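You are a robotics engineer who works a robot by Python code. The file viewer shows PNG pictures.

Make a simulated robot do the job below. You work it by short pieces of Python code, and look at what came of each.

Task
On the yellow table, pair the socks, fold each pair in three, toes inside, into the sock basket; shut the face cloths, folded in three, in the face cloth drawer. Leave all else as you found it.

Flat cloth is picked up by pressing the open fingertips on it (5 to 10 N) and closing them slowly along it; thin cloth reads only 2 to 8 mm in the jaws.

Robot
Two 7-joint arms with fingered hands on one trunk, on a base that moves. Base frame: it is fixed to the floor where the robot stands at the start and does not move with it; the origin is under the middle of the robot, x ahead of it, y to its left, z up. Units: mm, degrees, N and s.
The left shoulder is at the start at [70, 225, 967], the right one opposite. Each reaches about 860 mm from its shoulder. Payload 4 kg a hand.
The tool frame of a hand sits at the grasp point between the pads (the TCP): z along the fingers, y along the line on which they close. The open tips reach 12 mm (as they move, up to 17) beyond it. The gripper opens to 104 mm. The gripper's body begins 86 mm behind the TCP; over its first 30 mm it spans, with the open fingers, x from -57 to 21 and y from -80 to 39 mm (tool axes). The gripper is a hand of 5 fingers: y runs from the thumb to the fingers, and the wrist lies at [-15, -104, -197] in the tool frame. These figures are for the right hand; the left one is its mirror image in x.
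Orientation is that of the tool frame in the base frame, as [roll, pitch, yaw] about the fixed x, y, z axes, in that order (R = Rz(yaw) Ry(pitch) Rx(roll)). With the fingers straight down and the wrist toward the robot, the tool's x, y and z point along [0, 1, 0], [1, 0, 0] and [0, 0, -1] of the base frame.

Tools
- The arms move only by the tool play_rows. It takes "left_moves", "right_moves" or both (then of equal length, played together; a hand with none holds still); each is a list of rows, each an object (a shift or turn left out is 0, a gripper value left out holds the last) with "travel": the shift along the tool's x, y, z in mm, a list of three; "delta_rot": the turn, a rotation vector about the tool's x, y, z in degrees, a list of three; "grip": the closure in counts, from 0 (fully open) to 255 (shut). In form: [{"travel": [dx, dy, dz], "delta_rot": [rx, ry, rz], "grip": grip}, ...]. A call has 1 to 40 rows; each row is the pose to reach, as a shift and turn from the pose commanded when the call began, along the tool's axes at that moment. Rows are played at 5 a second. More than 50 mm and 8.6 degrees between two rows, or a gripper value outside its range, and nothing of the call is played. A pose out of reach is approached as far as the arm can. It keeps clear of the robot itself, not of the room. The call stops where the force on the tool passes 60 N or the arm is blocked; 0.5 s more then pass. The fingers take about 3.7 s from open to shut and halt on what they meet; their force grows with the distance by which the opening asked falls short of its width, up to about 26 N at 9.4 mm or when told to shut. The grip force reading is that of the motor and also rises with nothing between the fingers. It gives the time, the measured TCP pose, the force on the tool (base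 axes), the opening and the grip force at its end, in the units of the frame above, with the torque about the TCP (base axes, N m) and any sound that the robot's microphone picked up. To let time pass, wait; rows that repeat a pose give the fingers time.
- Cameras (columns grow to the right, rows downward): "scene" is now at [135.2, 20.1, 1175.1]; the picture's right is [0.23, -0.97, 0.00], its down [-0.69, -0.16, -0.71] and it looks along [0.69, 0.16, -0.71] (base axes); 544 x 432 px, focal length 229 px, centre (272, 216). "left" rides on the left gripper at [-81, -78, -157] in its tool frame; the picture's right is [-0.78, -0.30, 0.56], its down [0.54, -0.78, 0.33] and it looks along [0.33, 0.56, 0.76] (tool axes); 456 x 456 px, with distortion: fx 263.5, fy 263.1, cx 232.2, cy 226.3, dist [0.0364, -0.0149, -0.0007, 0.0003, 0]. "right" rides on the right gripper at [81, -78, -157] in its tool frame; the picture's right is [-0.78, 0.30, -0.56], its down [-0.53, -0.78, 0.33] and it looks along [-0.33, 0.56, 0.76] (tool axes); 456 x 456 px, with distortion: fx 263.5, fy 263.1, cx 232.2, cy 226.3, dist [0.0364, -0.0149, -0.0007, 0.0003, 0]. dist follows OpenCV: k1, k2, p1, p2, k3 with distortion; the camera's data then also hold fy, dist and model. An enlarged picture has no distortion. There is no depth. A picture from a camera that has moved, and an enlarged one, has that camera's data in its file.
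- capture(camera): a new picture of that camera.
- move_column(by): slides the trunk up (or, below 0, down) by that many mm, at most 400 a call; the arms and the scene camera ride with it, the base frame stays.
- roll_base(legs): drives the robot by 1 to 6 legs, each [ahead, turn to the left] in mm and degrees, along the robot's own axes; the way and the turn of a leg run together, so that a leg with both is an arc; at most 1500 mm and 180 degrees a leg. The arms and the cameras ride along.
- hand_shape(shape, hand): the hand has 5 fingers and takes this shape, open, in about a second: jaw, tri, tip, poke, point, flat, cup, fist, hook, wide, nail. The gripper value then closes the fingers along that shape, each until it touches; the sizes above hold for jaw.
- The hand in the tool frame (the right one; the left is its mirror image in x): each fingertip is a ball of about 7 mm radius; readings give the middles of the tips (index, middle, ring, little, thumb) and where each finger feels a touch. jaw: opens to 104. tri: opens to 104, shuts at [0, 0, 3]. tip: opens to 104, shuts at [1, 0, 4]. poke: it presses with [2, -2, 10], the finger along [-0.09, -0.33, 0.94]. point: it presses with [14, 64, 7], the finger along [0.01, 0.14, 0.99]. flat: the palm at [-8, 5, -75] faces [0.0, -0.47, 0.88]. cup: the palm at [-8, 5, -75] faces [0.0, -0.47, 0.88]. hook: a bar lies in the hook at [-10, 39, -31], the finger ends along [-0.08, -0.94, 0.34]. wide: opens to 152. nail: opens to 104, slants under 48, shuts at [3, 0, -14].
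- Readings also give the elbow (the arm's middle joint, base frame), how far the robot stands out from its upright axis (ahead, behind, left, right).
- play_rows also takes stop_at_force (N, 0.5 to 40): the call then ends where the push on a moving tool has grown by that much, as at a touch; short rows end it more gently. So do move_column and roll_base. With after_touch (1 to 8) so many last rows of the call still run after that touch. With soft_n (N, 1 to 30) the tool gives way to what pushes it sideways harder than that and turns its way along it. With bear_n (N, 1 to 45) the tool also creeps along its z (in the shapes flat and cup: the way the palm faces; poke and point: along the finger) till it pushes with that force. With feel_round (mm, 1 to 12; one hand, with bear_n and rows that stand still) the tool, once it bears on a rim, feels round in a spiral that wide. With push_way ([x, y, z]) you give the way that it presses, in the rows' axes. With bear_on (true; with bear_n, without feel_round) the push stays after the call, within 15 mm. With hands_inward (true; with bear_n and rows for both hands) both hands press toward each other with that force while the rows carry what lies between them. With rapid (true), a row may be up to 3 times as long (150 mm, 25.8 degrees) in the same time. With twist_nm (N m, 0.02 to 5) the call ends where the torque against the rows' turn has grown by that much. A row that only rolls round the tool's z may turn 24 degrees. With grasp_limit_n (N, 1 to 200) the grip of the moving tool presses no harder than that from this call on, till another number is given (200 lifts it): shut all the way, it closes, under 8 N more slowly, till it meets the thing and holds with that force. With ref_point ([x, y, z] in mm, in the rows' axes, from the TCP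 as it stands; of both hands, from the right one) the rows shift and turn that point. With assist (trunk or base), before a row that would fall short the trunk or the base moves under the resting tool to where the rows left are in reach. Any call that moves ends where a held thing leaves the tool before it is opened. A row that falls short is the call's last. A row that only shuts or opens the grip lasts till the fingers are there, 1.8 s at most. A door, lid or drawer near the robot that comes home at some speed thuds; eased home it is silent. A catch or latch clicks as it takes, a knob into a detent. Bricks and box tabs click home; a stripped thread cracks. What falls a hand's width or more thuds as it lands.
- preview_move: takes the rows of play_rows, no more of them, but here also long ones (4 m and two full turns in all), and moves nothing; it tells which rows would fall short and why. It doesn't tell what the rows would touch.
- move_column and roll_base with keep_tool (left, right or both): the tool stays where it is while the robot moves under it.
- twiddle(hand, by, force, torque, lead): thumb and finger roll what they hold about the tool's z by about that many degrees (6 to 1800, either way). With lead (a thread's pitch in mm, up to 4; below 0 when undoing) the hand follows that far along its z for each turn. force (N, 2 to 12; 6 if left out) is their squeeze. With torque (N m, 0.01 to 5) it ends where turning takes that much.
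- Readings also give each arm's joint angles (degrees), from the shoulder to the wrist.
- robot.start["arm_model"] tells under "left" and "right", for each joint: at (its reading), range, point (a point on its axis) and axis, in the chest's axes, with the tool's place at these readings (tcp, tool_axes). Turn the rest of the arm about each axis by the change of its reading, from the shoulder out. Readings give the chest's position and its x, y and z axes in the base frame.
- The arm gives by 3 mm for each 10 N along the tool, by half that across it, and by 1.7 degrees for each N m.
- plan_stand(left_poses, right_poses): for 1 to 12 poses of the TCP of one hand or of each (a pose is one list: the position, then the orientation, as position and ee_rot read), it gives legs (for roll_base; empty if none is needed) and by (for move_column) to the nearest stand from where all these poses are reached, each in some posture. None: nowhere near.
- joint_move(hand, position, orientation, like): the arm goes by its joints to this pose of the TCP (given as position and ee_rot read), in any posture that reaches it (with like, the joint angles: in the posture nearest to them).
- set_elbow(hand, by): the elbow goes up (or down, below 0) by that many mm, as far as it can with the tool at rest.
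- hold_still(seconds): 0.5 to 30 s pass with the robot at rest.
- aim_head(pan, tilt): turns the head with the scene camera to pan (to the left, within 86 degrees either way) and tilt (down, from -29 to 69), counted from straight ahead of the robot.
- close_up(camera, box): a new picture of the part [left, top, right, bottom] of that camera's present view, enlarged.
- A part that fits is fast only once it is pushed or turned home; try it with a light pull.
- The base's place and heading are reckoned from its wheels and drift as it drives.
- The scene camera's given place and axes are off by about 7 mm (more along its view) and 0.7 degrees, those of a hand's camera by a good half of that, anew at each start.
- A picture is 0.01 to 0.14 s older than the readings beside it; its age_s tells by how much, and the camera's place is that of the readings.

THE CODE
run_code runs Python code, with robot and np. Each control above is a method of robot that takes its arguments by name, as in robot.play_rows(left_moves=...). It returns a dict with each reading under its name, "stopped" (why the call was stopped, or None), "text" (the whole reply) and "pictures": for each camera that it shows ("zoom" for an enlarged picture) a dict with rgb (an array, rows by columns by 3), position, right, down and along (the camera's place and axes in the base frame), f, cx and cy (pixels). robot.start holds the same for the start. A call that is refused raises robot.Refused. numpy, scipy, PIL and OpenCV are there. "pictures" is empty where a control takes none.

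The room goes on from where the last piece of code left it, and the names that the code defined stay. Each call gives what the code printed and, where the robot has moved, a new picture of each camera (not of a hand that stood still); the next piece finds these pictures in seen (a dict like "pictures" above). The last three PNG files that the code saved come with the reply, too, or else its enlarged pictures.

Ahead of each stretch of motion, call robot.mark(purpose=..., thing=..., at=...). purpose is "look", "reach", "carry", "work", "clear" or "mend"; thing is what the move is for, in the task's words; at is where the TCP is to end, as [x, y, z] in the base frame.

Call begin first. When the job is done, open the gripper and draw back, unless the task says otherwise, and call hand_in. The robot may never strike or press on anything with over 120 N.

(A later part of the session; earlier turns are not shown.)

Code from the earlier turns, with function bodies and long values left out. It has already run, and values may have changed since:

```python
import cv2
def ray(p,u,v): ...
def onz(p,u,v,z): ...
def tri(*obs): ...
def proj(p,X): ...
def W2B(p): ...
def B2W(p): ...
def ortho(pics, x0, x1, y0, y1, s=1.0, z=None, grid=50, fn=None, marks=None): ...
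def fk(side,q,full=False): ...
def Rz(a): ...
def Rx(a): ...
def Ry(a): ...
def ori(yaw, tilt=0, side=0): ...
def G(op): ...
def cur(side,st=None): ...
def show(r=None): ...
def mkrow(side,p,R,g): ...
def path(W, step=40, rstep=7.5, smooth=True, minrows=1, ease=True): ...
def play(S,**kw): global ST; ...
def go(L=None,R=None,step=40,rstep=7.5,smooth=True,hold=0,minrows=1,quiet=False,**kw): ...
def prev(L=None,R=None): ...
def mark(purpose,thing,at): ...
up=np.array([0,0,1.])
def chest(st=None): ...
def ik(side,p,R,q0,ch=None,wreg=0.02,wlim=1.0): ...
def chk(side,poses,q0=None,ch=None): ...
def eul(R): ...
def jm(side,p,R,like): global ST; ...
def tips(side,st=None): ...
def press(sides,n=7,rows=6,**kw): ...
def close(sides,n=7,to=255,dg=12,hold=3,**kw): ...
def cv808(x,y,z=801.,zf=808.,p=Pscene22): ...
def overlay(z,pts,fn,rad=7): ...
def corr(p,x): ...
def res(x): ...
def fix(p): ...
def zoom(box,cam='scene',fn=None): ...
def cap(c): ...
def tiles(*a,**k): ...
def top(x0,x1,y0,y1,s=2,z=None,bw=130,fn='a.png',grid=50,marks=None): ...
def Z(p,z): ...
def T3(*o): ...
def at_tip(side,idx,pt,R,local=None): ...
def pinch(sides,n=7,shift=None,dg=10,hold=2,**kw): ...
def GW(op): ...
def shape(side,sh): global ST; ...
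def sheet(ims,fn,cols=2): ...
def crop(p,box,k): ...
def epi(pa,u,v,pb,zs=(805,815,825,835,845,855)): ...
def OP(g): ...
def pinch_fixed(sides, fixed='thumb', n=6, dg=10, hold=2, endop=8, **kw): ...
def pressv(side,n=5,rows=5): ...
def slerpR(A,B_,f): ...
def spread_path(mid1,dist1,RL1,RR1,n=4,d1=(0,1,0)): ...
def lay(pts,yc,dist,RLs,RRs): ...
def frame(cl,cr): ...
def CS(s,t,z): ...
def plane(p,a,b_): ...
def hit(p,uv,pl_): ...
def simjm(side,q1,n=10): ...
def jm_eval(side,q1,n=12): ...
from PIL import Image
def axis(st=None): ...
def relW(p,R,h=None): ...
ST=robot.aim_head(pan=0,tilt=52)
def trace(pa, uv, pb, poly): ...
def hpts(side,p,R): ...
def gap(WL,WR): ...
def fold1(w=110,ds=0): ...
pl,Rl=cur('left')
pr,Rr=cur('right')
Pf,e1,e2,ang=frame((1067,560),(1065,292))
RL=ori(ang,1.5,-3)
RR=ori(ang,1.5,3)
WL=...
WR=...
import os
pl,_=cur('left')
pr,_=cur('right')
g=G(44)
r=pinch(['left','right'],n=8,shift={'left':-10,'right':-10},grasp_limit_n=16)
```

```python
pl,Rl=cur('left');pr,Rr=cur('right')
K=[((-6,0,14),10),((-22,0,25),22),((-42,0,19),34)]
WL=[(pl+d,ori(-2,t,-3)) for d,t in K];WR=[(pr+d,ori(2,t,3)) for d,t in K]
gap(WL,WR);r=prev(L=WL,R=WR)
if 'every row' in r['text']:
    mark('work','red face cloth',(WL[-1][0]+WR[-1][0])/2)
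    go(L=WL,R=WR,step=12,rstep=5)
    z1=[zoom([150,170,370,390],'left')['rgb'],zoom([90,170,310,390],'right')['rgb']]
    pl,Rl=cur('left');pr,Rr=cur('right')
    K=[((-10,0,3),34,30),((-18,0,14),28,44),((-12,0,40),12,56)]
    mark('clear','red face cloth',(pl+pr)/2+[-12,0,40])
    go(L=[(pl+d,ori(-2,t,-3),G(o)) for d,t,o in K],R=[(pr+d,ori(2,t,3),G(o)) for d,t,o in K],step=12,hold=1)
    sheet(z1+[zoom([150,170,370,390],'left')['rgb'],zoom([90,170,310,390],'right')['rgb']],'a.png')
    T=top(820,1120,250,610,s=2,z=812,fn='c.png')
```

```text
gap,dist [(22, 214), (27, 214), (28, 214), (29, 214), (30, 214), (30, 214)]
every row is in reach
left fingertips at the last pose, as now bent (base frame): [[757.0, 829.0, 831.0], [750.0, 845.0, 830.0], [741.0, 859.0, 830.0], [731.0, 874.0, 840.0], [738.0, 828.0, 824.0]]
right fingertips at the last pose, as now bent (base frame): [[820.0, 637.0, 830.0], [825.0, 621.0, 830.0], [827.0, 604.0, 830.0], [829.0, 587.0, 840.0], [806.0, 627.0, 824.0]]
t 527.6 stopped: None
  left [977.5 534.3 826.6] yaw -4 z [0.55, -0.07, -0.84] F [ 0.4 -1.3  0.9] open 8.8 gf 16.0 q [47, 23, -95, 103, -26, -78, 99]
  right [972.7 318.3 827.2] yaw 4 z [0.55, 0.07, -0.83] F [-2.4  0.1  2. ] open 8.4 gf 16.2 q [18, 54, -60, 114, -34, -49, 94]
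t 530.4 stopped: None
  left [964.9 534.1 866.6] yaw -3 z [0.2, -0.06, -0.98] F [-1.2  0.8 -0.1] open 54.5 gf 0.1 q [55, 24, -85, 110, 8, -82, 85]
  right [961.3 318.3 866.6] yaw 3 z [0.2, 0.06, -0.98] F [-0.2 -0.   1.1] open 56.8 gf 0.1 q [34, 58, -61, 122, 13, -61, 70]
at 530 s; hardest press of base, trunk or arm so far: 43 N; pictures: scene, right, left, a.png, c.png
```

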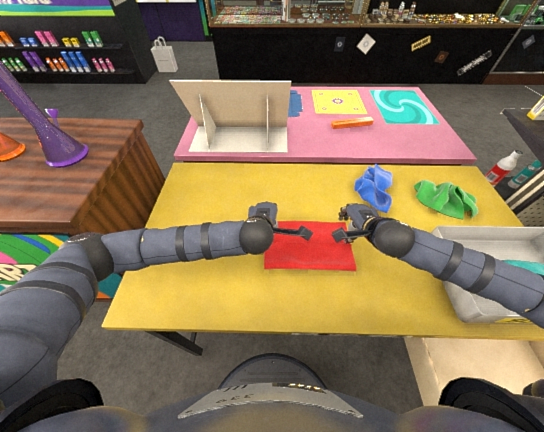

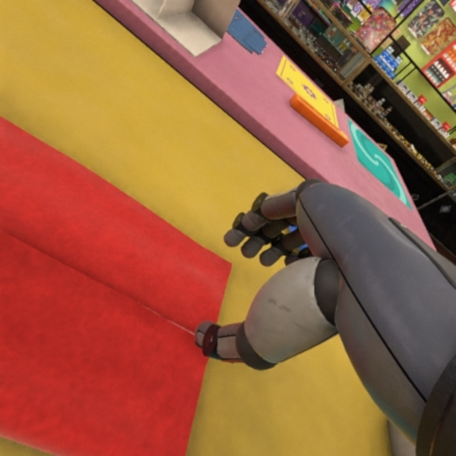

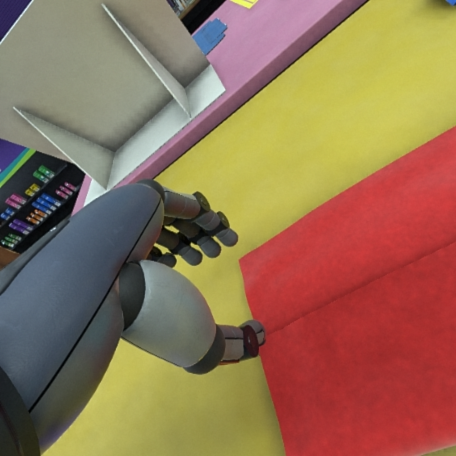

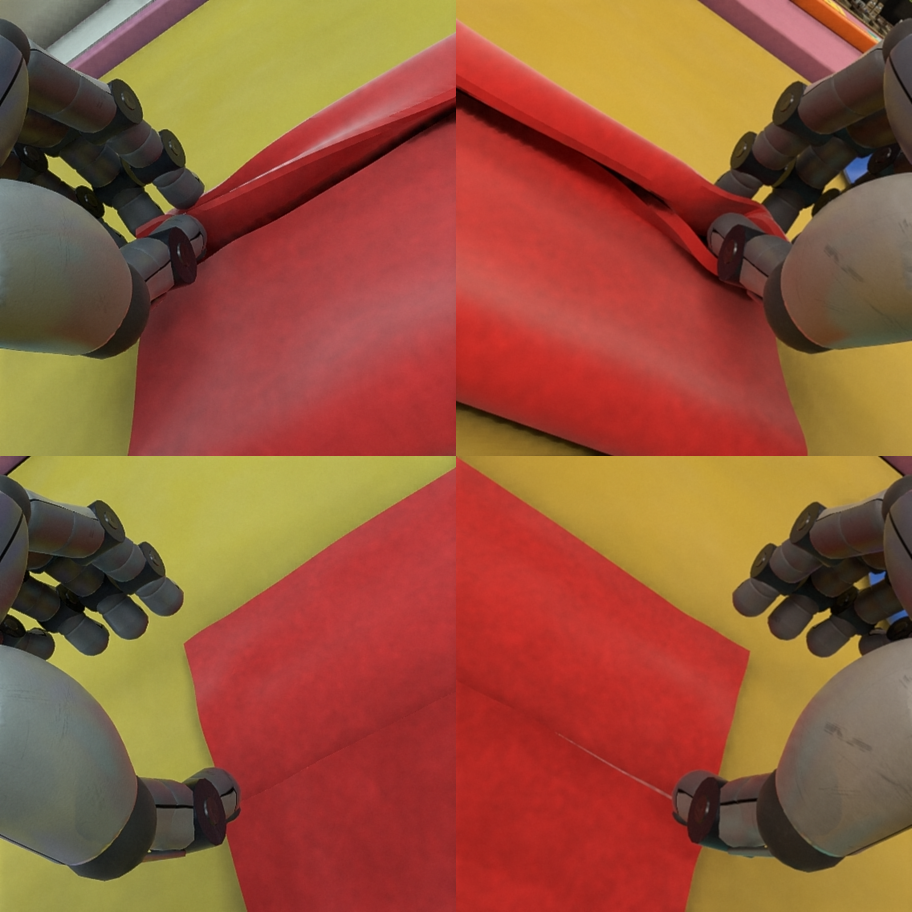

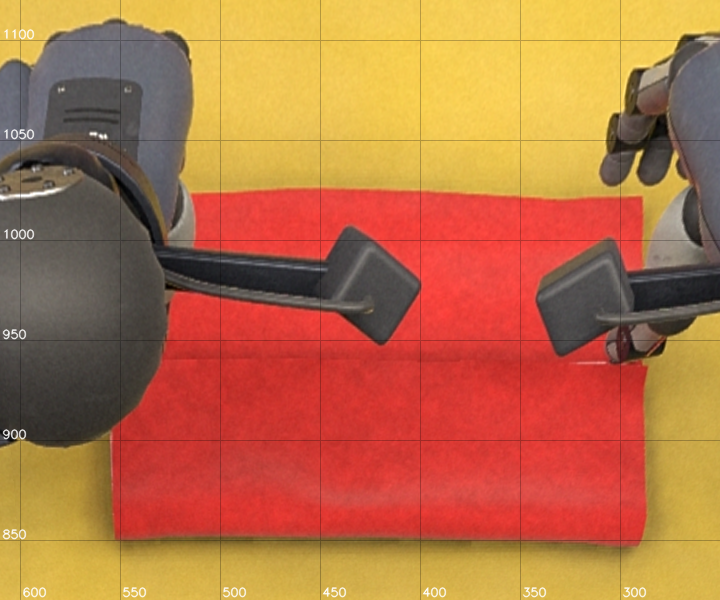

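```python
def two(x0,x1,yl,yr,z,s=2.6,w=200,fn='a.png'):
    ortho(cap('left'),x0,x1,yl-w/2,yl+w/2,s=s,grid=20,fn='t1.png',marks=tips('left'),z=z)
    ortho(cap('right'),x0,x1,yr-w/2,yr+w/2,s=s,grid=20,fn='t2.png',marks=tips('right'),z=z)
    sheet([np.array(Image.open('t1.png')),np.array(Image.open('t2.png'))],fn);os.remove('t1.png');os.remove('t2.png')
def redness(im):
    im=im.astype(float);return im
def edge_x(cam,y,x0,x1,z=804.5):
    p=cap(cam);xs=np.arange(x0,x1,.5);P=W2B(np.stack([xs,np.full_like(xs,y),np.full_like(xs,z)],1));uv,_=proj(p,P)
    c=cv2.remap(np.ascontiguousarray(p['rgb']).astype(np.float32),(uv[:,0]-.5).astype(np.float32)[None],(uv[:,1]-.5).astype(np.float32)[None],cv2.INTER_LINEAR)[0]
    a,b=c[:8].mean(0),c[-8:].mean(0);n=lambda v:v/np.sum(v,-1,keepdims=True)
    f=(n(c)-n(a))@(n(b)-n(a))/np.sum((n(b)-n(a))**2);return xs[np.argmax(f>.5)]
for cam,ys in (('left',(545,530,510,480)),('right',(305,320,340,370))):
    print(cam,[(y,edge_x(cam,y,1000,1040)) for y in ys])
two(840,1080,500,350,804.5)
```

```text
left [(545, np.float64(1029.5)), (530, np.float64(1029.0)), (510, np.float64(1029.5)), (480, np.float64(1031.0))]
right [(305, np.float64(1024.0)), (320, np.float64(1023.5)), (340, np.float64(1023.5)), (370, np.float64(1025.5))]
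at 530 s; hardest press of base, trunk or arm so far: 43 N; pictures: a.png
```

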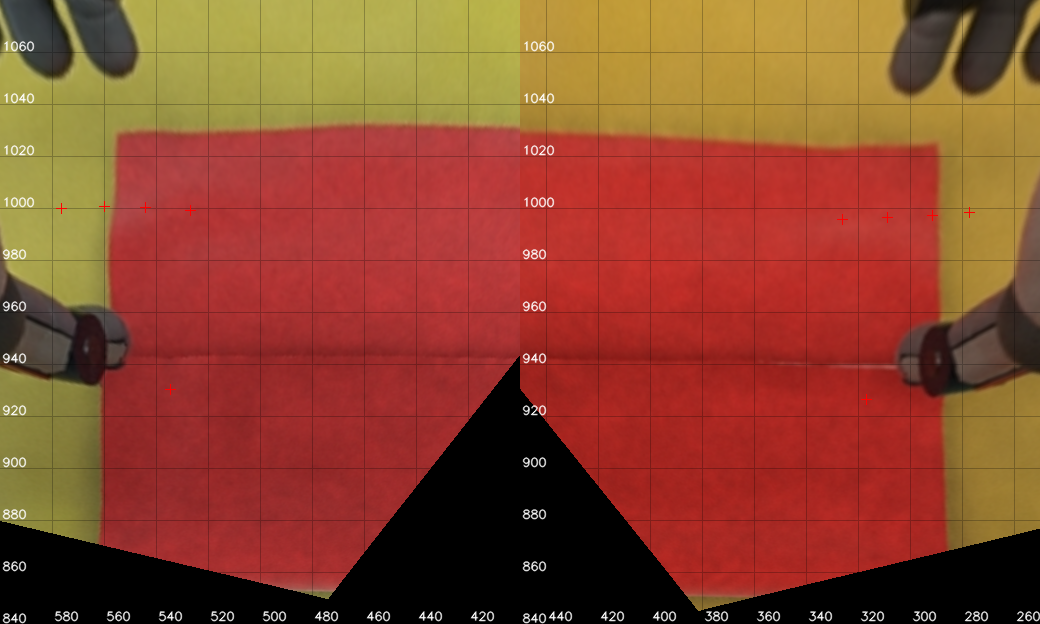

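```python
g=G(39);RL=ori(-1.3,1.5,-3);RR=ori(-1.3,1.5,3)
pL=np.array([999.3,530,818]);pR=np.array([993.3,315,818])
mark('mend','red face cloth far edge',(pL+pR)/2)
go(L=[(pL+[-3,0,22],RL,g),(pL,RL,g)],R=[(pR+[-3,0,22],RR,g),(pR,RR,g)],step=20,quiet=True)
r=press(['left','right'],n=8,rows=5);print(tips('left')[[0,1,4]],tips('right')[[0,1,4]])
z1=[zoom([170,200,310,340],'left')['rgb'],zoom([150,200,290,340],'right')['rgb']]
r=pinch(['left','right'],n=8,grasp_limit_n=16)
sheet(z1+[zoom([170,200,310,340],'left')['rgb'],zoom([150,200,290,340],'right')['rgb']],'a.png')
T=top(820,1120,250,610,s=2,z=807,fn='c.png',marks=np.vstack([tips('left')[[0,4]],tips('right')[[0,4]]]))
```

```text
t 533.4 stopped: None
  left [1000.3  529.4  814.4] yaw -2 z [0.03, -0.05, -1.0] F [-0.3 -0.8  8. ] open 40.4 gf 0.0 q [55, 19, -83, 93, 20, -73, 78]
  right [993.6 315.7 815. ] yaw -1 z [0.03, 0.05, -1.0] F [-1.2 -0.9  7.9] open 40.1 gf 0.2 q [39, 50, -63, 106, 25, -61, 63]
[[1026.2  522.4  811.5]
 [1027.7  539.4  811.4]
 [ 973.1  530.   811.9]] [[1020.7  321.7  812.3]
 [1020.2  304.8  811.5]
 [ 965.5  314.3  811.4]]
t 538.1 stopped: None
  left [1001.1  528.6  812.5] yaw -2 z [0.04, -0.06, -1.0] F [0.7 1.3 8.1] open 9.0 gf 16.1 q [55, 19, -83, 92, 19, -72, 78]
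  right [993.8 316.5 813.8] yaw -1 z [0.04, 0.05, -1.0] F [0.6 0.3 9.1] open 10.8 gf 16.1 q [39, 50, -63, 106, 24, -60, 63]
at 538 s; hardest press of base, trunk or arm so far: 43 N; pictures: scene, right, left, a.png, c.png
```

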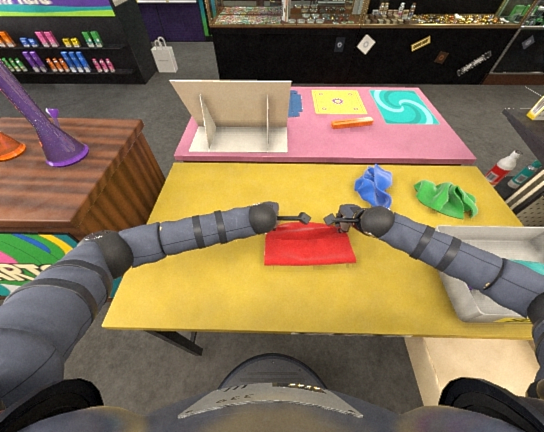

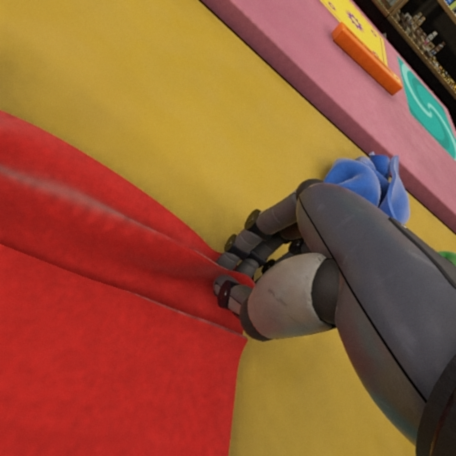

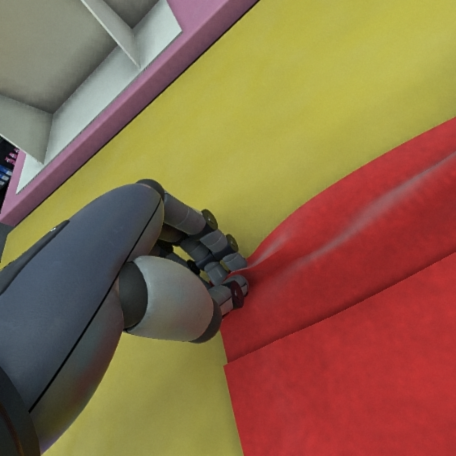

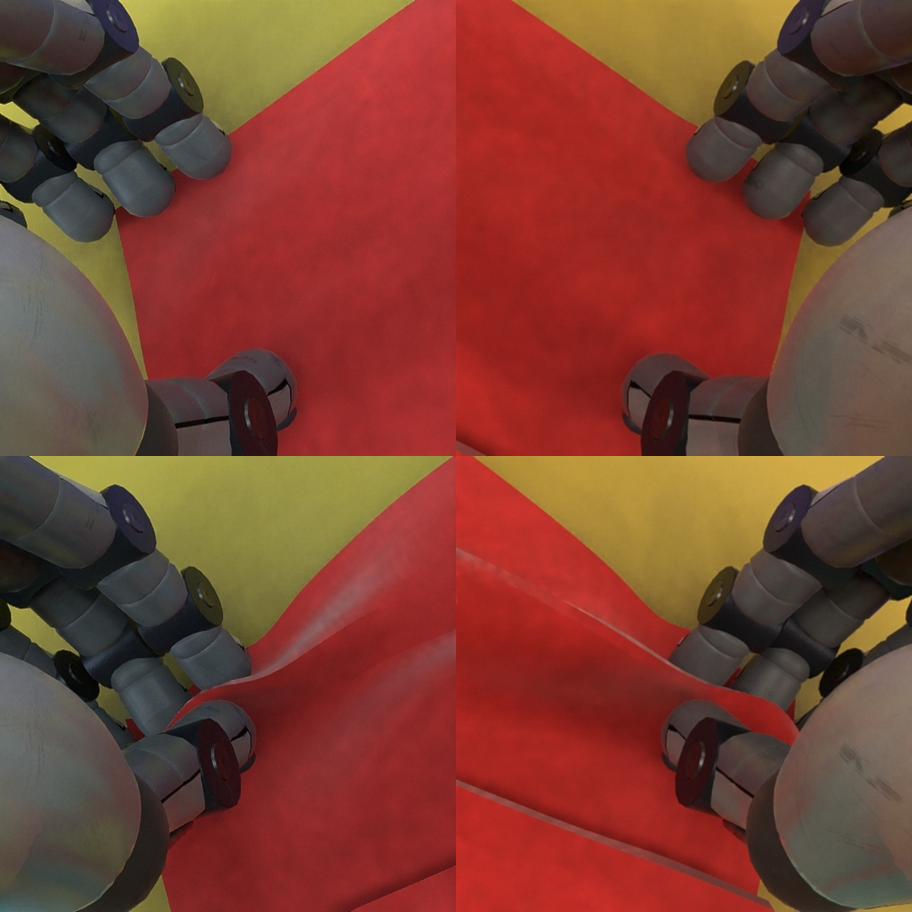

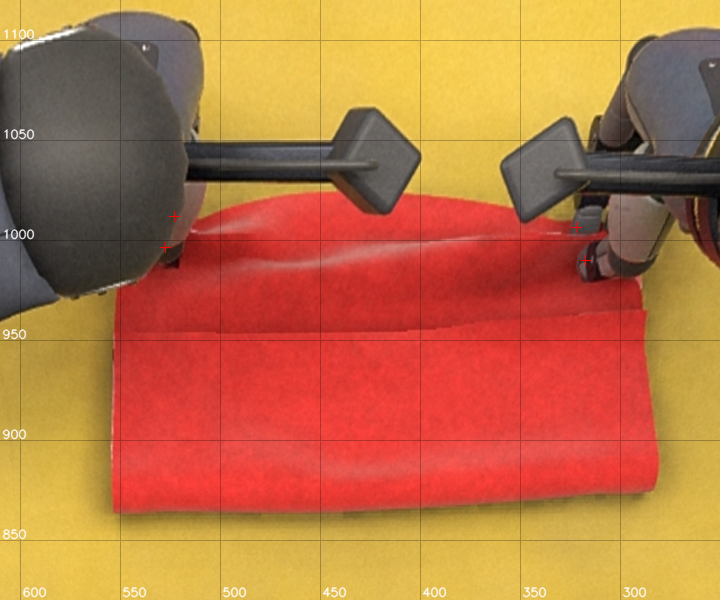

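```python
pl,Rl=cur('left');pr,Rr=cur('right');XL,XR=953,960
KL=[(38,838,8),(12,857,20),(-13,855,32),(-29,845,40)];KR=[(28,838,8),(6,855,20),(-16,852,32),(-30,843,40)]
WL=[((XL+d,pl[1]+1,z),ori(-2,t,-3)) for d,z,t in KL];WR=[((XR+d,pr[1]-1,z),ori(2,t,3)) for d,z,t in KR]
gap(WL,WR);r=prev(L=WL,R=WR)
if 'every row' in r['text']:
    mark('work','red face cloth',(np.array(WL[-1][0])+WR[-1][0])/2)
    go(L=WL,R=WR,step=13,rstep=5)
    sheet([zoom([150,150,410,410],'left')['rgb'],zoom([50,150,310,410],'right')['rgb']],'a.png')
    T=top(800,1100,250,610,s=2,z=812,fn='c.png')
```

```text
gap,dist [(22, 214), (26, 214), (27, 214), (28, 214), (29, 214), (30, 214), (31, 214)]
every row is in reach
left fingertips at the last pose, as now bent (base frame): [[704.0, 807.0, 845.0], [697.0, 822.0, 844.0], [690.0, 837.0, 843.0], [679.0, 851.0, 853.0], [689.0, 807.0, 837.0]]
right fingertips at the last pose, as now bent (base frame): [[779.0, 617.0, 845.0], [785.0, 602.0, 844.0], [787.0, 586.0, 843.0], [787.0, 569.0, 853.0], [767.0, 608.0, 837.0]]
t 540.6 stopped: None
  left [923.8 529.7 839.8] yaw -4 z [0.63, -0.07, -0.77] F [-0.4 -1.4  0.2] open 3.8 gf 16.0 q [43, 23, -99, 109, -38, -87, 100]
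  right [929.4 315.5 839.4] yaw 4 z [0.63, 0.07, -0.77] F [-2.4 -1.1  0.6] open 9.0 gf 16.4 q [8, 57, -57, 120, -49, -53, 102]
at 541 s; hardest press of base, trunk or arm so far: 43 N; pictures: scene, right, left, a.png, c.png
```

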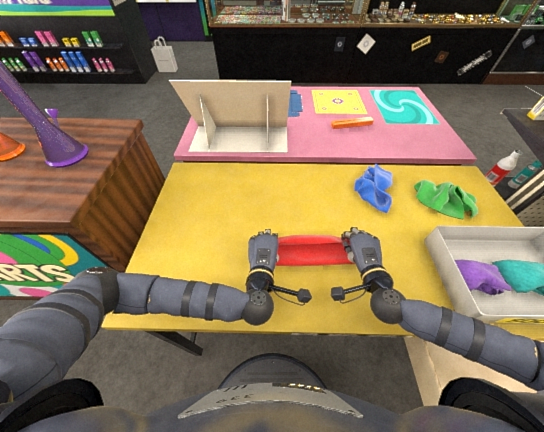

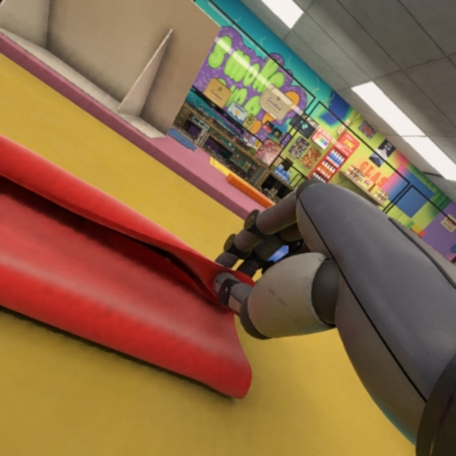

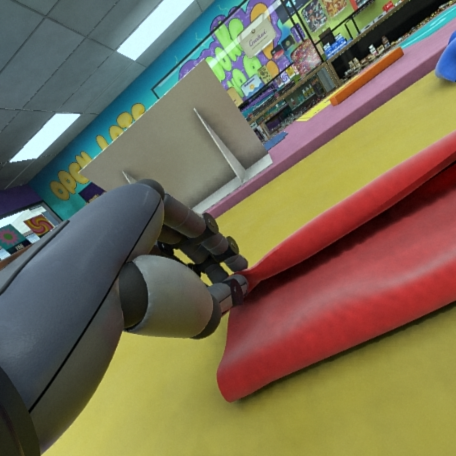

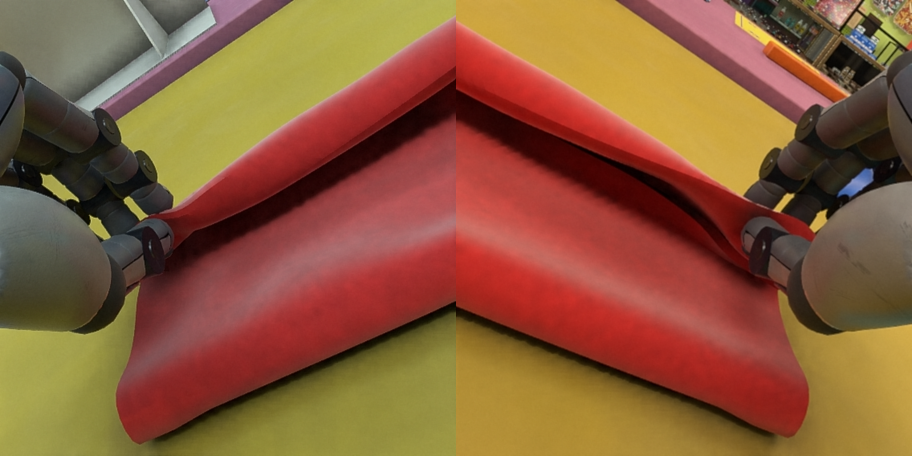

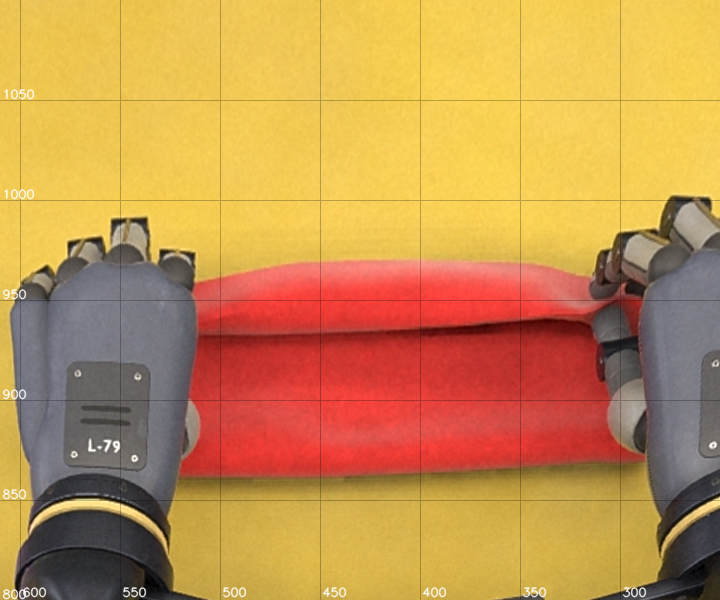

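```python
def ftip(side,op): return np.array([11 if side=='left' else -11,op/2+7.3,4.])
def stroke(XL,XR,yl,yr,K):
    WL=[];WR=[]
    for d,z,t,o in K:
        Rl=ori(-1,t,-3);Rr=ori(1,t,3)
        WL.append((at_tip('left',1,(XL+d,yl,z),Rl,ftip('left',o)),Rl,G(o)));WR.append((at_tip('right',1,(XR+d,yr,z),Rr,ftip('right',o)),Rr,G(o)))
    return WL,WR
tl,tr=tips('left')[1],tips('right')[1];print(tl,tr)
K=[(-2,840,20,20),(-7,835,0,34),(-28,830,-6,42),(-54,828,-6,46),(-62,850,-3,46),(-55,885,0,46)]
WL,WR=stroke(tl[0],tr[0],tl[1]+1,tr[1]-1,K);gap(WL,WR);r=prev(L=WL,R=WR)
if 'every row' in r['text']:
    mark('work','red face cloth',(np.array(WL[3][0])+WR[3][0])/2)
    go(L=WL,R=WR,step=13,rstep=6,hold=1)
    sheet([zoom([150,100,410,360],'left')['rgb'],zoom([50,100,310,360],'right')['rgb']],'a.png')
    T=top(800,1100,250,610,s=2,z=814,fn='c.png')
```

```text
[933.1 540.6 841.1] [940.9 303.7 843.7]
gap,dist [(29, 215), (29, 216), (29, 218), (28, 218), (27, 218), (27, 218), (26, 218), (26, 218), (26, 219), (26, 219), (26, 219)]
every row is in reach
left fingertips at the last pose, as now bent (base frame): [[632.0, 784.0, 885.0], [624.0, 798.0, 885.0], [615.0, 812.0, 888.0], [611.0, 829.0, 899.0], [616.0, 784.0, 889.0]]
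right fingertips at the last pose, as now bent (base frame): [[712.0, 591.0, 886.0], [716.0, 574.0, 886.0], [718.0, 558.0, 888.0], [725.0, 544.0, 899.0], [698.0, 581.0, 890.0]]
t 544.7 stopped: None
  left [847.6 531.7 889.3] yaw -1 z [0.0, -0.05, -1.0] F [-1.9  1.   0.6] open 45.6 gf 0.2 q [50, 22, -82, 126, 17, -102, 87]
  right [855.3 312.1 890. ] yaw 1 z [-0.0, 0.06, -1.0] F [-0.9  1.1 -1.7] open 45.1 gf 0.0 q [30, 67, -57, 139, 25, -73, 72]
at 545 s; hardest press of base, trunk or arm so far: 43 N; pictures: scene, right, left, a.png, c.png
```

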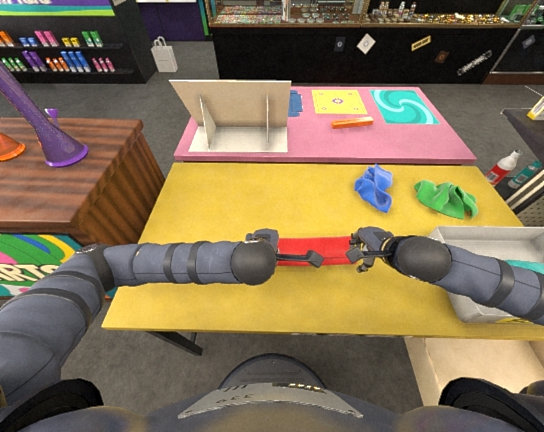

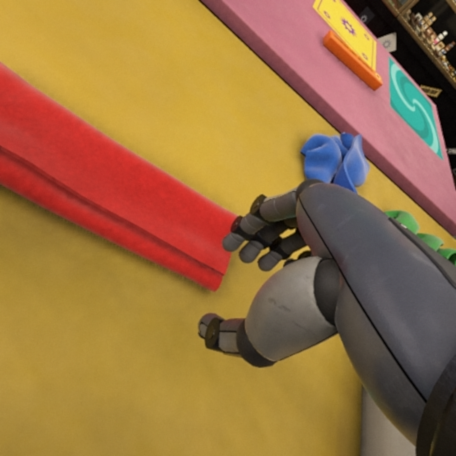

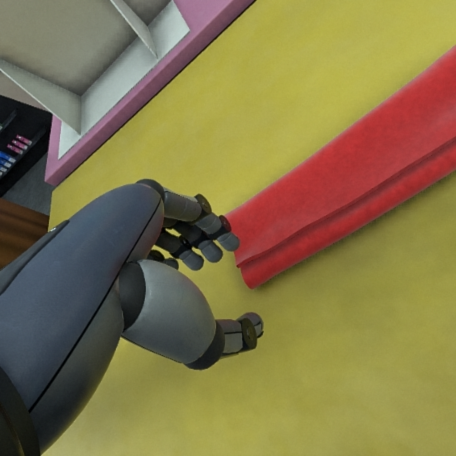

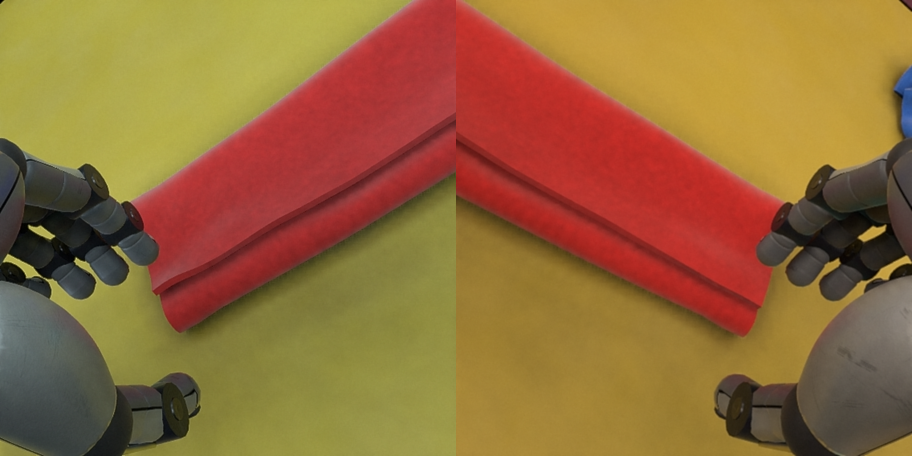

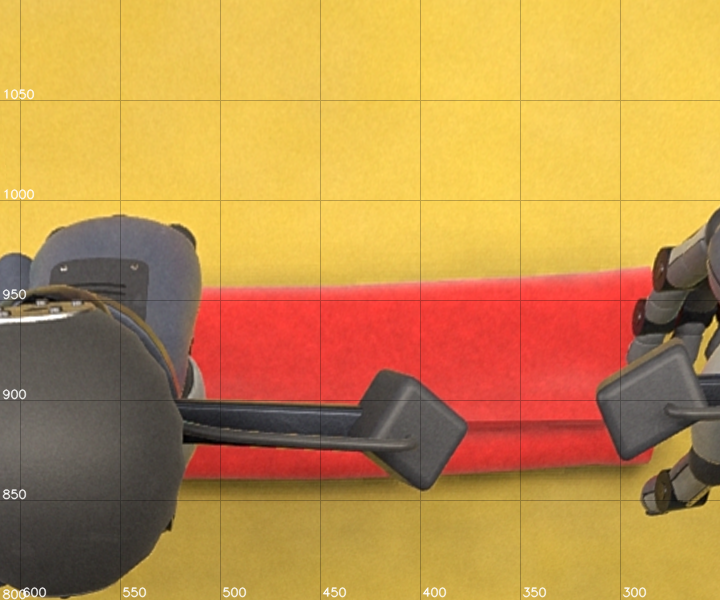

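```python
cL=np.array([912.,555,0]);cR=np.array([919.,285,0]);u_=(cL-cR)/np.linalg.norm(cL-cR);an=np.degrees(np.arctan2(u_[1],u_[0]))
g=G(64);RL=ori(an-180,1.5);RR=ori(an,1.5)
pL=Z(cL-50*u_,850);pR=Z(cR+50*u_,850)
pl,Rl=cur('left');pr,Rr=cur('right')
WL=[(Z((pl+pL)/2,885)+[15,10,0],slerpR(Rl,RL,.55),g),(pL,RL,g)];WR=[(Z((pr+pR)/2,885)+[15,-10,0],slerpR(Rr,RR,.55),g),(pR,RR,g)]
gap(WL,WR);chk('left',[w[:2] for w in WL]);chk('right',[w[:2] for w in WR])
qL=ik('left',pL,RL,np.array(ST['left_joint angles']))[0];qR=ik('right',pR,RR,np.array(ST['right_joint angles']))[0]
ch=(np.array([449,400,1217.]),Rz(-90))
for y in (-135,-30,75):
    chk('left',[((580,y,930),ori(180,-15)),((580,y,703),ori(180,-15))],qL,ch);chk('right',[((445,y,930),ori(0,0)),((445,y,703),ori(0,0))],qR,ch)
r=prev(L=WL,R=WR)
```

```text
gap,dist [(37, 220), (57, 220), (79, 219), (102, 219), (126, 218), (151, 217), (158, 216), (154, 214), (147, 210), (137, 204), (125, 196), (111, 186), (97, 175), (90, 170)]
left [895. 528. 885.] q [ 59  34 -81 116  44 -59  35] err 0.0 margin 28 elbow [ 760.  925. 1072.]
left [913. 505. 850.] q [ 56  26 -75  95  78 -56 -31] err 0.0 margin 49 elbow [ 771.  884. 1051.]
right [902. 314. 885.] q [ 34  67 -51 118  72 -49  -7] err 0.0 margin 26 elbow [ 620.    7. 1104.]
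right [918. 335. 850.] q [ 40  51 -51  97  94 -69 -62] err 0.0 margin 46 elbow [ 676.   56. 1057.]
left [ 580 -135  930] q [ 62  33 -59  88  80 -86 -42] err 0.0 margin 29 elbow [ 838.   73. 1090.]
left [ 580 -135  703] q [ 46  24 -66  63  73 -64 -61] err 0.0 margin 47 elbow [ 790.  101. 1009.]
right [ 445 -135  930] q [ 54  18 -50  84  76 -81 -41] err 0.0 margin 34 elbow [ 135.   66. 1039.]
right [ 445 -135  703] q [ 41  10 -54  55  73 -61 -69] err 0.0 margin 33 elbow [183. 106. 978.]
left [580 -30 930] q [ 55  43 -59 114  79 -85 -28] err 0.0 margin 30 elbow [ 886.  117. 1079.]
left [580 -30 703] q [ 38  36 -70  90  65 -61 -45] err 0.0 margin 54 elbow [ 854.  155. 1002.]
right [445 -30 930] q [ 44  25 -49 109  70 -82 -27] err 0.0 margin 33 elbow [ 100.  109. 1005.]
right [445 -30 703] q [ 29  21 -57  83  64 -58 -52] err 0.0 margin 44 elbow [121. 169. 947.]
left [580  75 930] q [ 48  50 -60 135  75 -83 -15] err 0.0 margin 9 elbow [ 916.  156. 1075.]
left [580  75 703] q [ 29  45 -74 109  53 -58 -31] err 0.0 margin 35 elbow [ 892.  204. 1004.]
right [445  75 930] q [ 34  27 -50 130  62 -86 -14] err 0.0 margin 14 elbow [ 86. 152. 975.]
right [445  75 703] q [ 18  28 -60 102  52 -56 -39] err 0.0 margin 42 elbow [ 83. 230. 935.]
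every row is in reach
left fingertips at the last pose, as now bent (base frame): [[696.0, 752.0, 847.0], [711.0, 758.0, 847.0], [727.0, 763.0, 851.0], [741.0, 767.0, 863.0], [679.0, 811.0, 846.0]]
right fingertips at the last pose, as now bent (base frame): [[736.0, 649.0, 846.0], [752.0, 655.0, 846.0], [767.0, 662.0, 850.0], [781.0, 668.0, 862.0], [764.0, 595.0, 846.0]]
at 545 s; hardest press of base, trunk or arm so far: 43 N; pictures: scene
```

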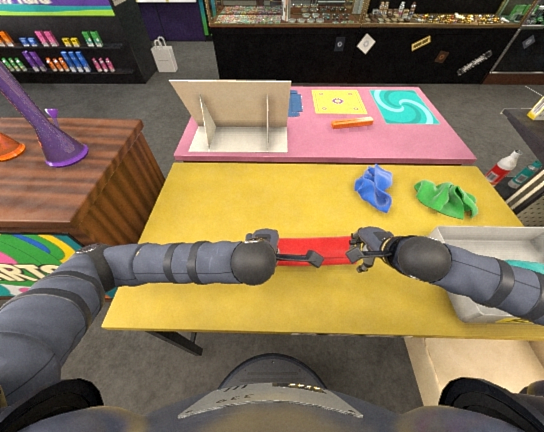

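```python
mark('reach','folded red face cloth',(pL+pR)/2)
go(L=WL,R=WR,step=30,rstep=8)
two(840,1000,510,330,814,s=3,w=160)
sheet([cap('left')['rgb'],cap('right')['rgb']],'b.png')
zs=zoom([255,225,365,280],fn='c.png')
print(tips('left'),tips('right'))
```

```text
t 548.5 stopped: None
  left [912.8 505.7 850.1] yaw -88 z [-0.0, -0.03, -1.0] F [-1.1  0.7  0.3] open 62.8 gf 0.1 q [67, 28, -90, 95, 87, -46, -29]
  right [917.9 335.6 849.9] yaw 91 z [-0.0, 0.03, -1.0] F [ 0.4 -0.8  1.4] open 63.2 gf 0.0 q [49, 55, -65, 97, 100, -62, -63]
[[908.1 467.2 848. ]
 [924.9 468.  847.5]
 [941.5 467.6 851.9]
 [956.6 466.3 863.1]
 [911.3 545.2 845.9]] [[910.1 374.5 847. ]
 [927.4 374.3 847.2]
 [944.5 375.3 850.5]
 [959.8 376.9 862.7]
 [918.4 296.6 845.8]]
at 548 s; hardest press of base, trunk or arm so far: 43 N; pictures: scene, right, left, a.png, b.png, c.png
```

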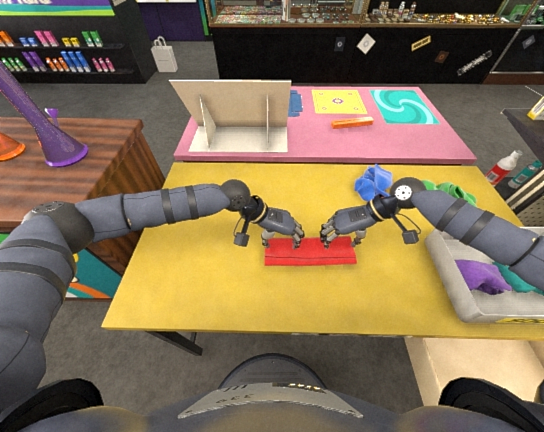

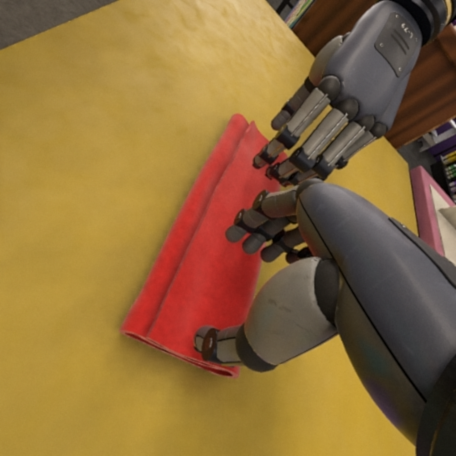

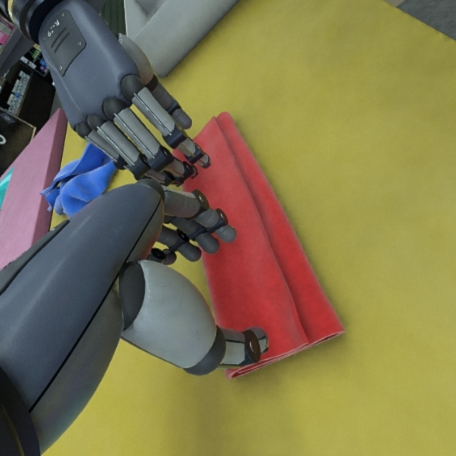

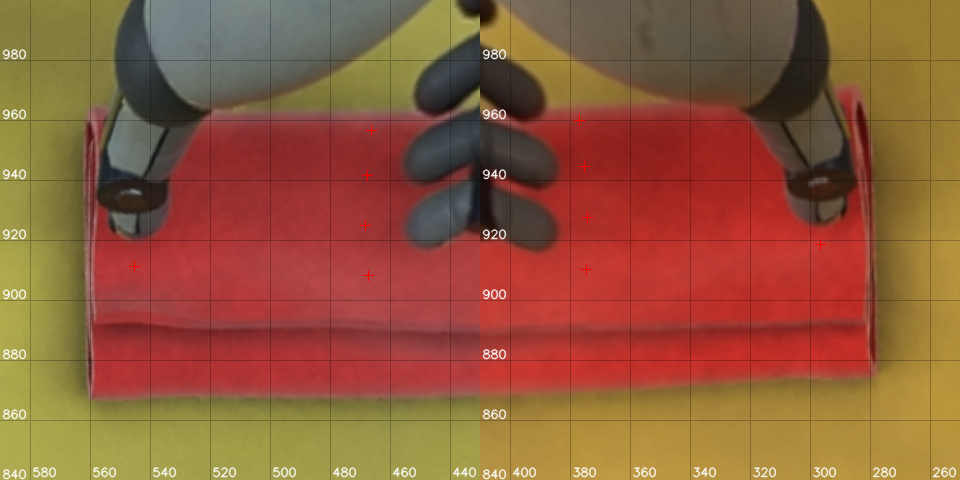

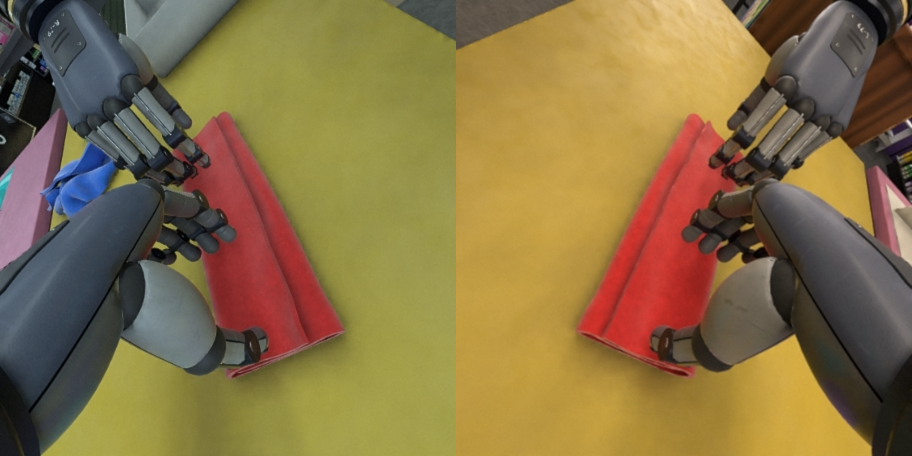

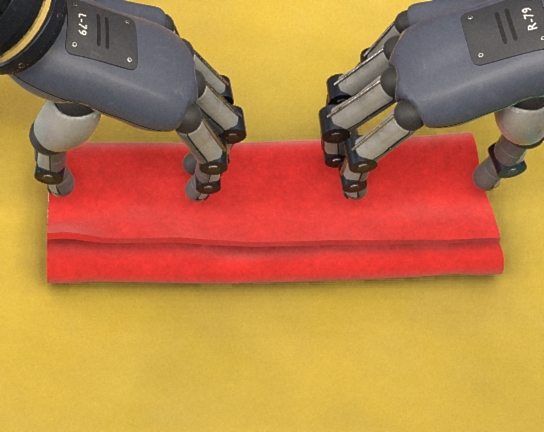

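```python
pL=np.array([916,508,828.]);pR=np.array([921,333,828.])
go(L=[(pL,RL,g)],R=[(pR,RR,g)],step=12,quiet=True)
r=press(['left','right'],n=8,rows=6);print(tips('left')[[0,1,4]],tips('right')[[0,1,4]])
r=pinch_fixed(['left','right'],fixed='fingers',n=8,endop=19,grasp_limit_n=16)
print(tips('left')[[0,1,4]],tips('right')[[0,1,4]])
sheet([zoom([150,180,370,400],'left')['rgb'],zoom([90,180,310,400],'right')['rgb']],'a.png')
zs=zoom([255,225,365,280],fn='c.png')
```

```text
t 551.4 stopped: None
  left [916.3 507.7 819.7] yaw -89 z [0.0, -0.02, -1.0] F [0.3 1.5 6.2] open 63.0 gf 0.0 q [64, 26, -91, 91, 87, -44, -33]
  right [921.1 333.2 820.1] yaw 92 z [0.01, 0.02, -1.0] F [ 1.7 -0.7  6.5] open 63.7 gf 0.1 q [46, 53, -65, 94, 99, -60, -66]
[[911.3 469.3 817.4]
 [927.7 468.7 816.8]
 [915.2 547.2 815.7]] [[914.  371.6 816.6]
 [931.4 371.3 817.2]
 [922.1 294.  816.2]]
t 555.7 stopped: None
  left [916.3 485.6 819.3] yaw -89 z [0.0, -0.03, -1.0] F [1.2 2.7 7.8] open 18.2 gf 16.0 q [64, 23, -91, 89, 85, -44, -31]
  right [920.  355.2 818.8] yaw 91 z [0.0, 0.03, -1.0] F [ 0.5 -3.3  9.4] open 18.4 gf 16.1 q [47, 51, -66, 94, 97, -59, -63]
[[910.6 468.9 815.2]
 [927.7 467.5 816.7]
 [915.1 493.9 817.3]] [[913.3 370.5 814.7]
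 [930.7 372.9 816.1]
 [918.9 345.1 817.6]]
at 556 s; hardest press of base, trunk or arm so far: 43 N; pictures: scene, right, left, a.png, c.png
```

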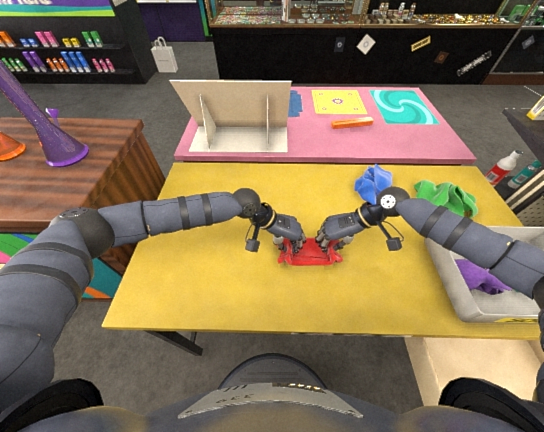

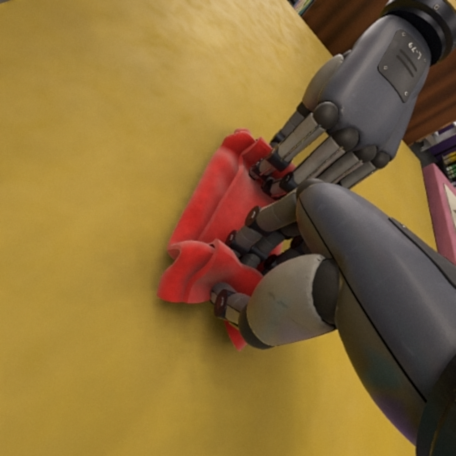

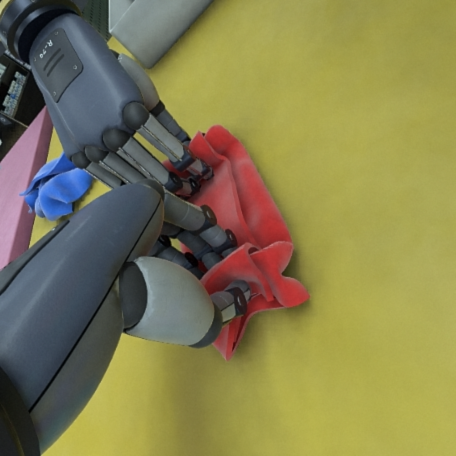

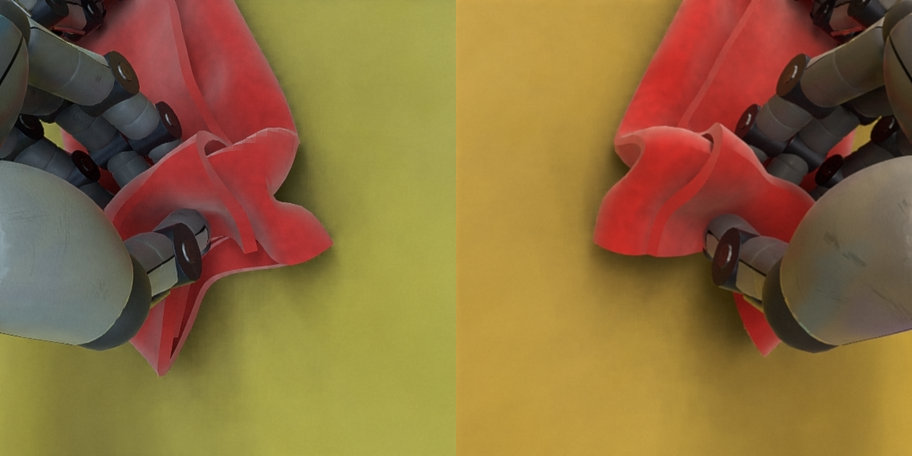

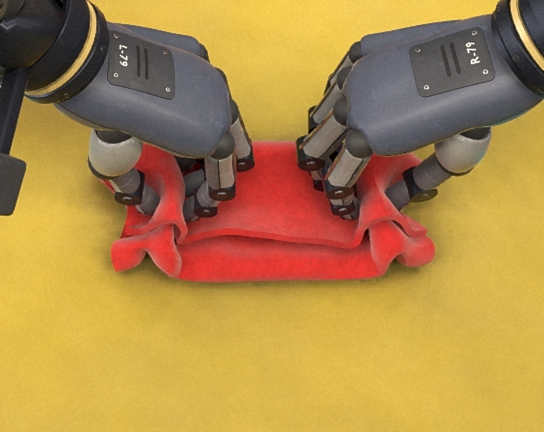

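```python
pl,Rl=cur('left');pr,Rr=cur('right')
def pair(c,yaw,d=131,tl=-13,tr=0):
    u=Rz(yaw)@[0,1,0];c=np.array(c,float)
    return (c+u*d/2,ori(yaw-90,tl)),(c-u*d/2,ori(yaw+90,tr))
c0=(pl+pr)/2
P=[pair(c0+[0,0,30],1.5,tl=0,tr=1),pair(c0+[10,40,85],1,tl=-6),pair((965,590,925),0)]
WL=[p[0] for p in P];WR=[p[1] for p in P];gap(WL,WR)
r=prev(L=WL,R=WR)
if 'every row' in r['text']:
    mark('carry','folded red face cloth',(520,-135,700))
    go(L=WL,R=WR,step=22,hold=1)
    a=cap('scene');u=proj(a,W2B([965,590,925]))[0][0]
    zs=zoom([int(u[0]-60),int(u[1]-40),int(u[0]+60),int(u[1]+40)],'scene',fn='c.png')
    sheet([zoom([150,150,400,400],'left')['rgb'],zoom([60,150,310,400],'right')['rgb']],'a.png')
```

```text
gap,dist [(49, 131), (45, 131), (40, 131), (37, 131), (35, 131), (32, 131), (31, 131)]
every row is in reach
left fingertips at the last pose, as now bent (base frame): [[689.0, 925.0, 914.0], [705.0, 929.0, 915.0], [720.0, 938.0, 918.0], [735.0, 939.0, 930.0], [686.0, 948.0, 923.0]]
right fingertips at the last pose, as now bent (base frame): [[722.0, 831.0, 916.0], [738.0, 838.0, 917.0], [755.0, 840.0, 919.0], [769.0, 846.0, 932.0], [736.0, 808.0, 919.0]]
t 558.9 stopped: None
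  left [964.8 654.9 922.3] yaw -90 z [-0.0, 0.23, -0.97] F [ 0.2 -2.   1.2] open 14.3 gf 16.3 q [79, 39, -88, 93, 97, -67, -40]
  right [965.7 524.9 920. ] yaw 90 z [-0.01, -0.01, -1.0] F [-1.5  1.1  0.8] open 18.0 gf 16.3 q [63, 27, -69, 89, 87, -67, -37]
at 559 s; hardest press of base, trunk or arm so far: 43 N; pictures: scene, right, left, c.png, a.png
```

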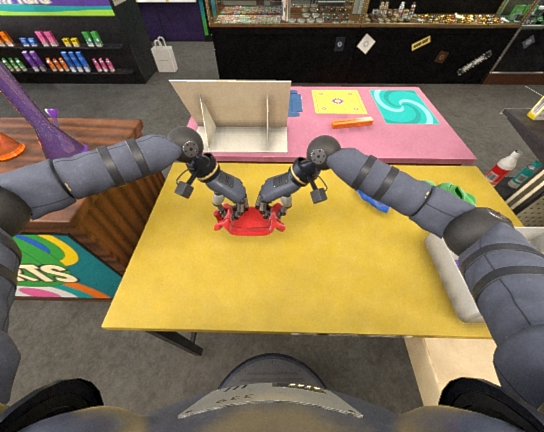

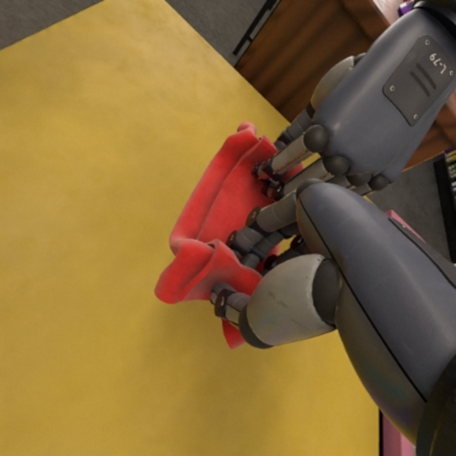

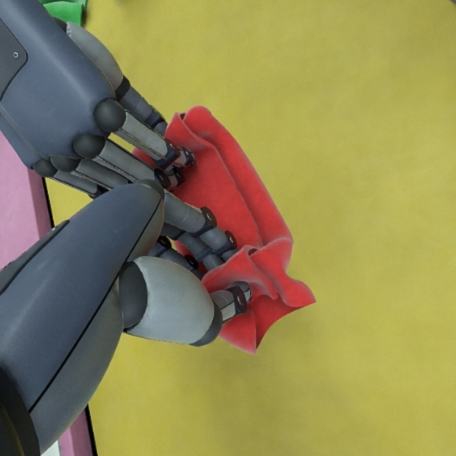

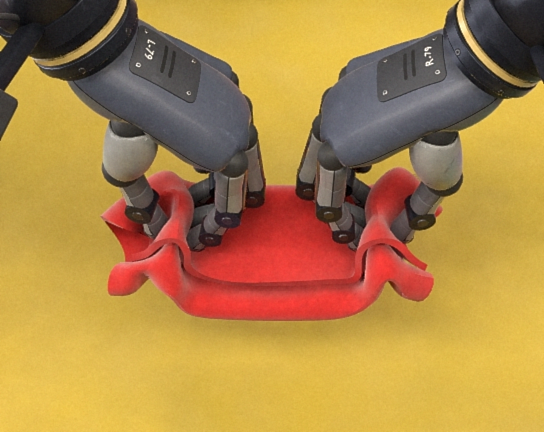

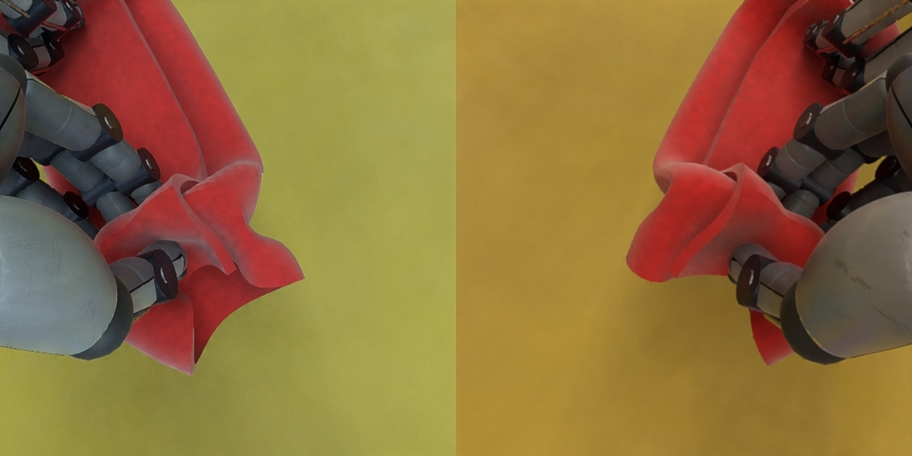

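```python
a_,h_=axis();print(a_,h_)
ST=robot.roll_base(legs=[[0,-90-h_],[a_[1]-400,0]]);show();print(axis())
a=cap('scene');u=proj(a,W2B([530,-40,700]))[0][0];print(u)
zs=zoom([int(u[0]-85),int(u[1]-75),int(u[0]+85),int(u[1]+60)],'scene')
Image.fromarray(zs['rgb']).resize((1088,864),Image.LANCZOS).save('c.png')
```

```text
[447.6 527.3   0. ] 0.5999999999999979
t 564.8 stopped: None
  left [ 534.8 -121.   922.3] yaw 176 z [0.22, -0.01, -0.97] F [0.2 1.4 1.1] open 7.8 gf 16.3 q [79, 39, -88, 92, 97, -67, -41]
  right [ 405.2 -111.9  920.9] yaw -4 z [-0.0, 0.01, -1.0] F [ 2.6 -1.1 -0.5] open 15.2 gf 16.8 q [63, 27, -69, 89, 87, -67, -36]
(array([443.4, 398.1,   0. ]), -93.1)
[238.2 274.1]
at 565 s; hardest press of base, trunk or arm so far: 43 N; pictures: scene, right, left, c.png
```

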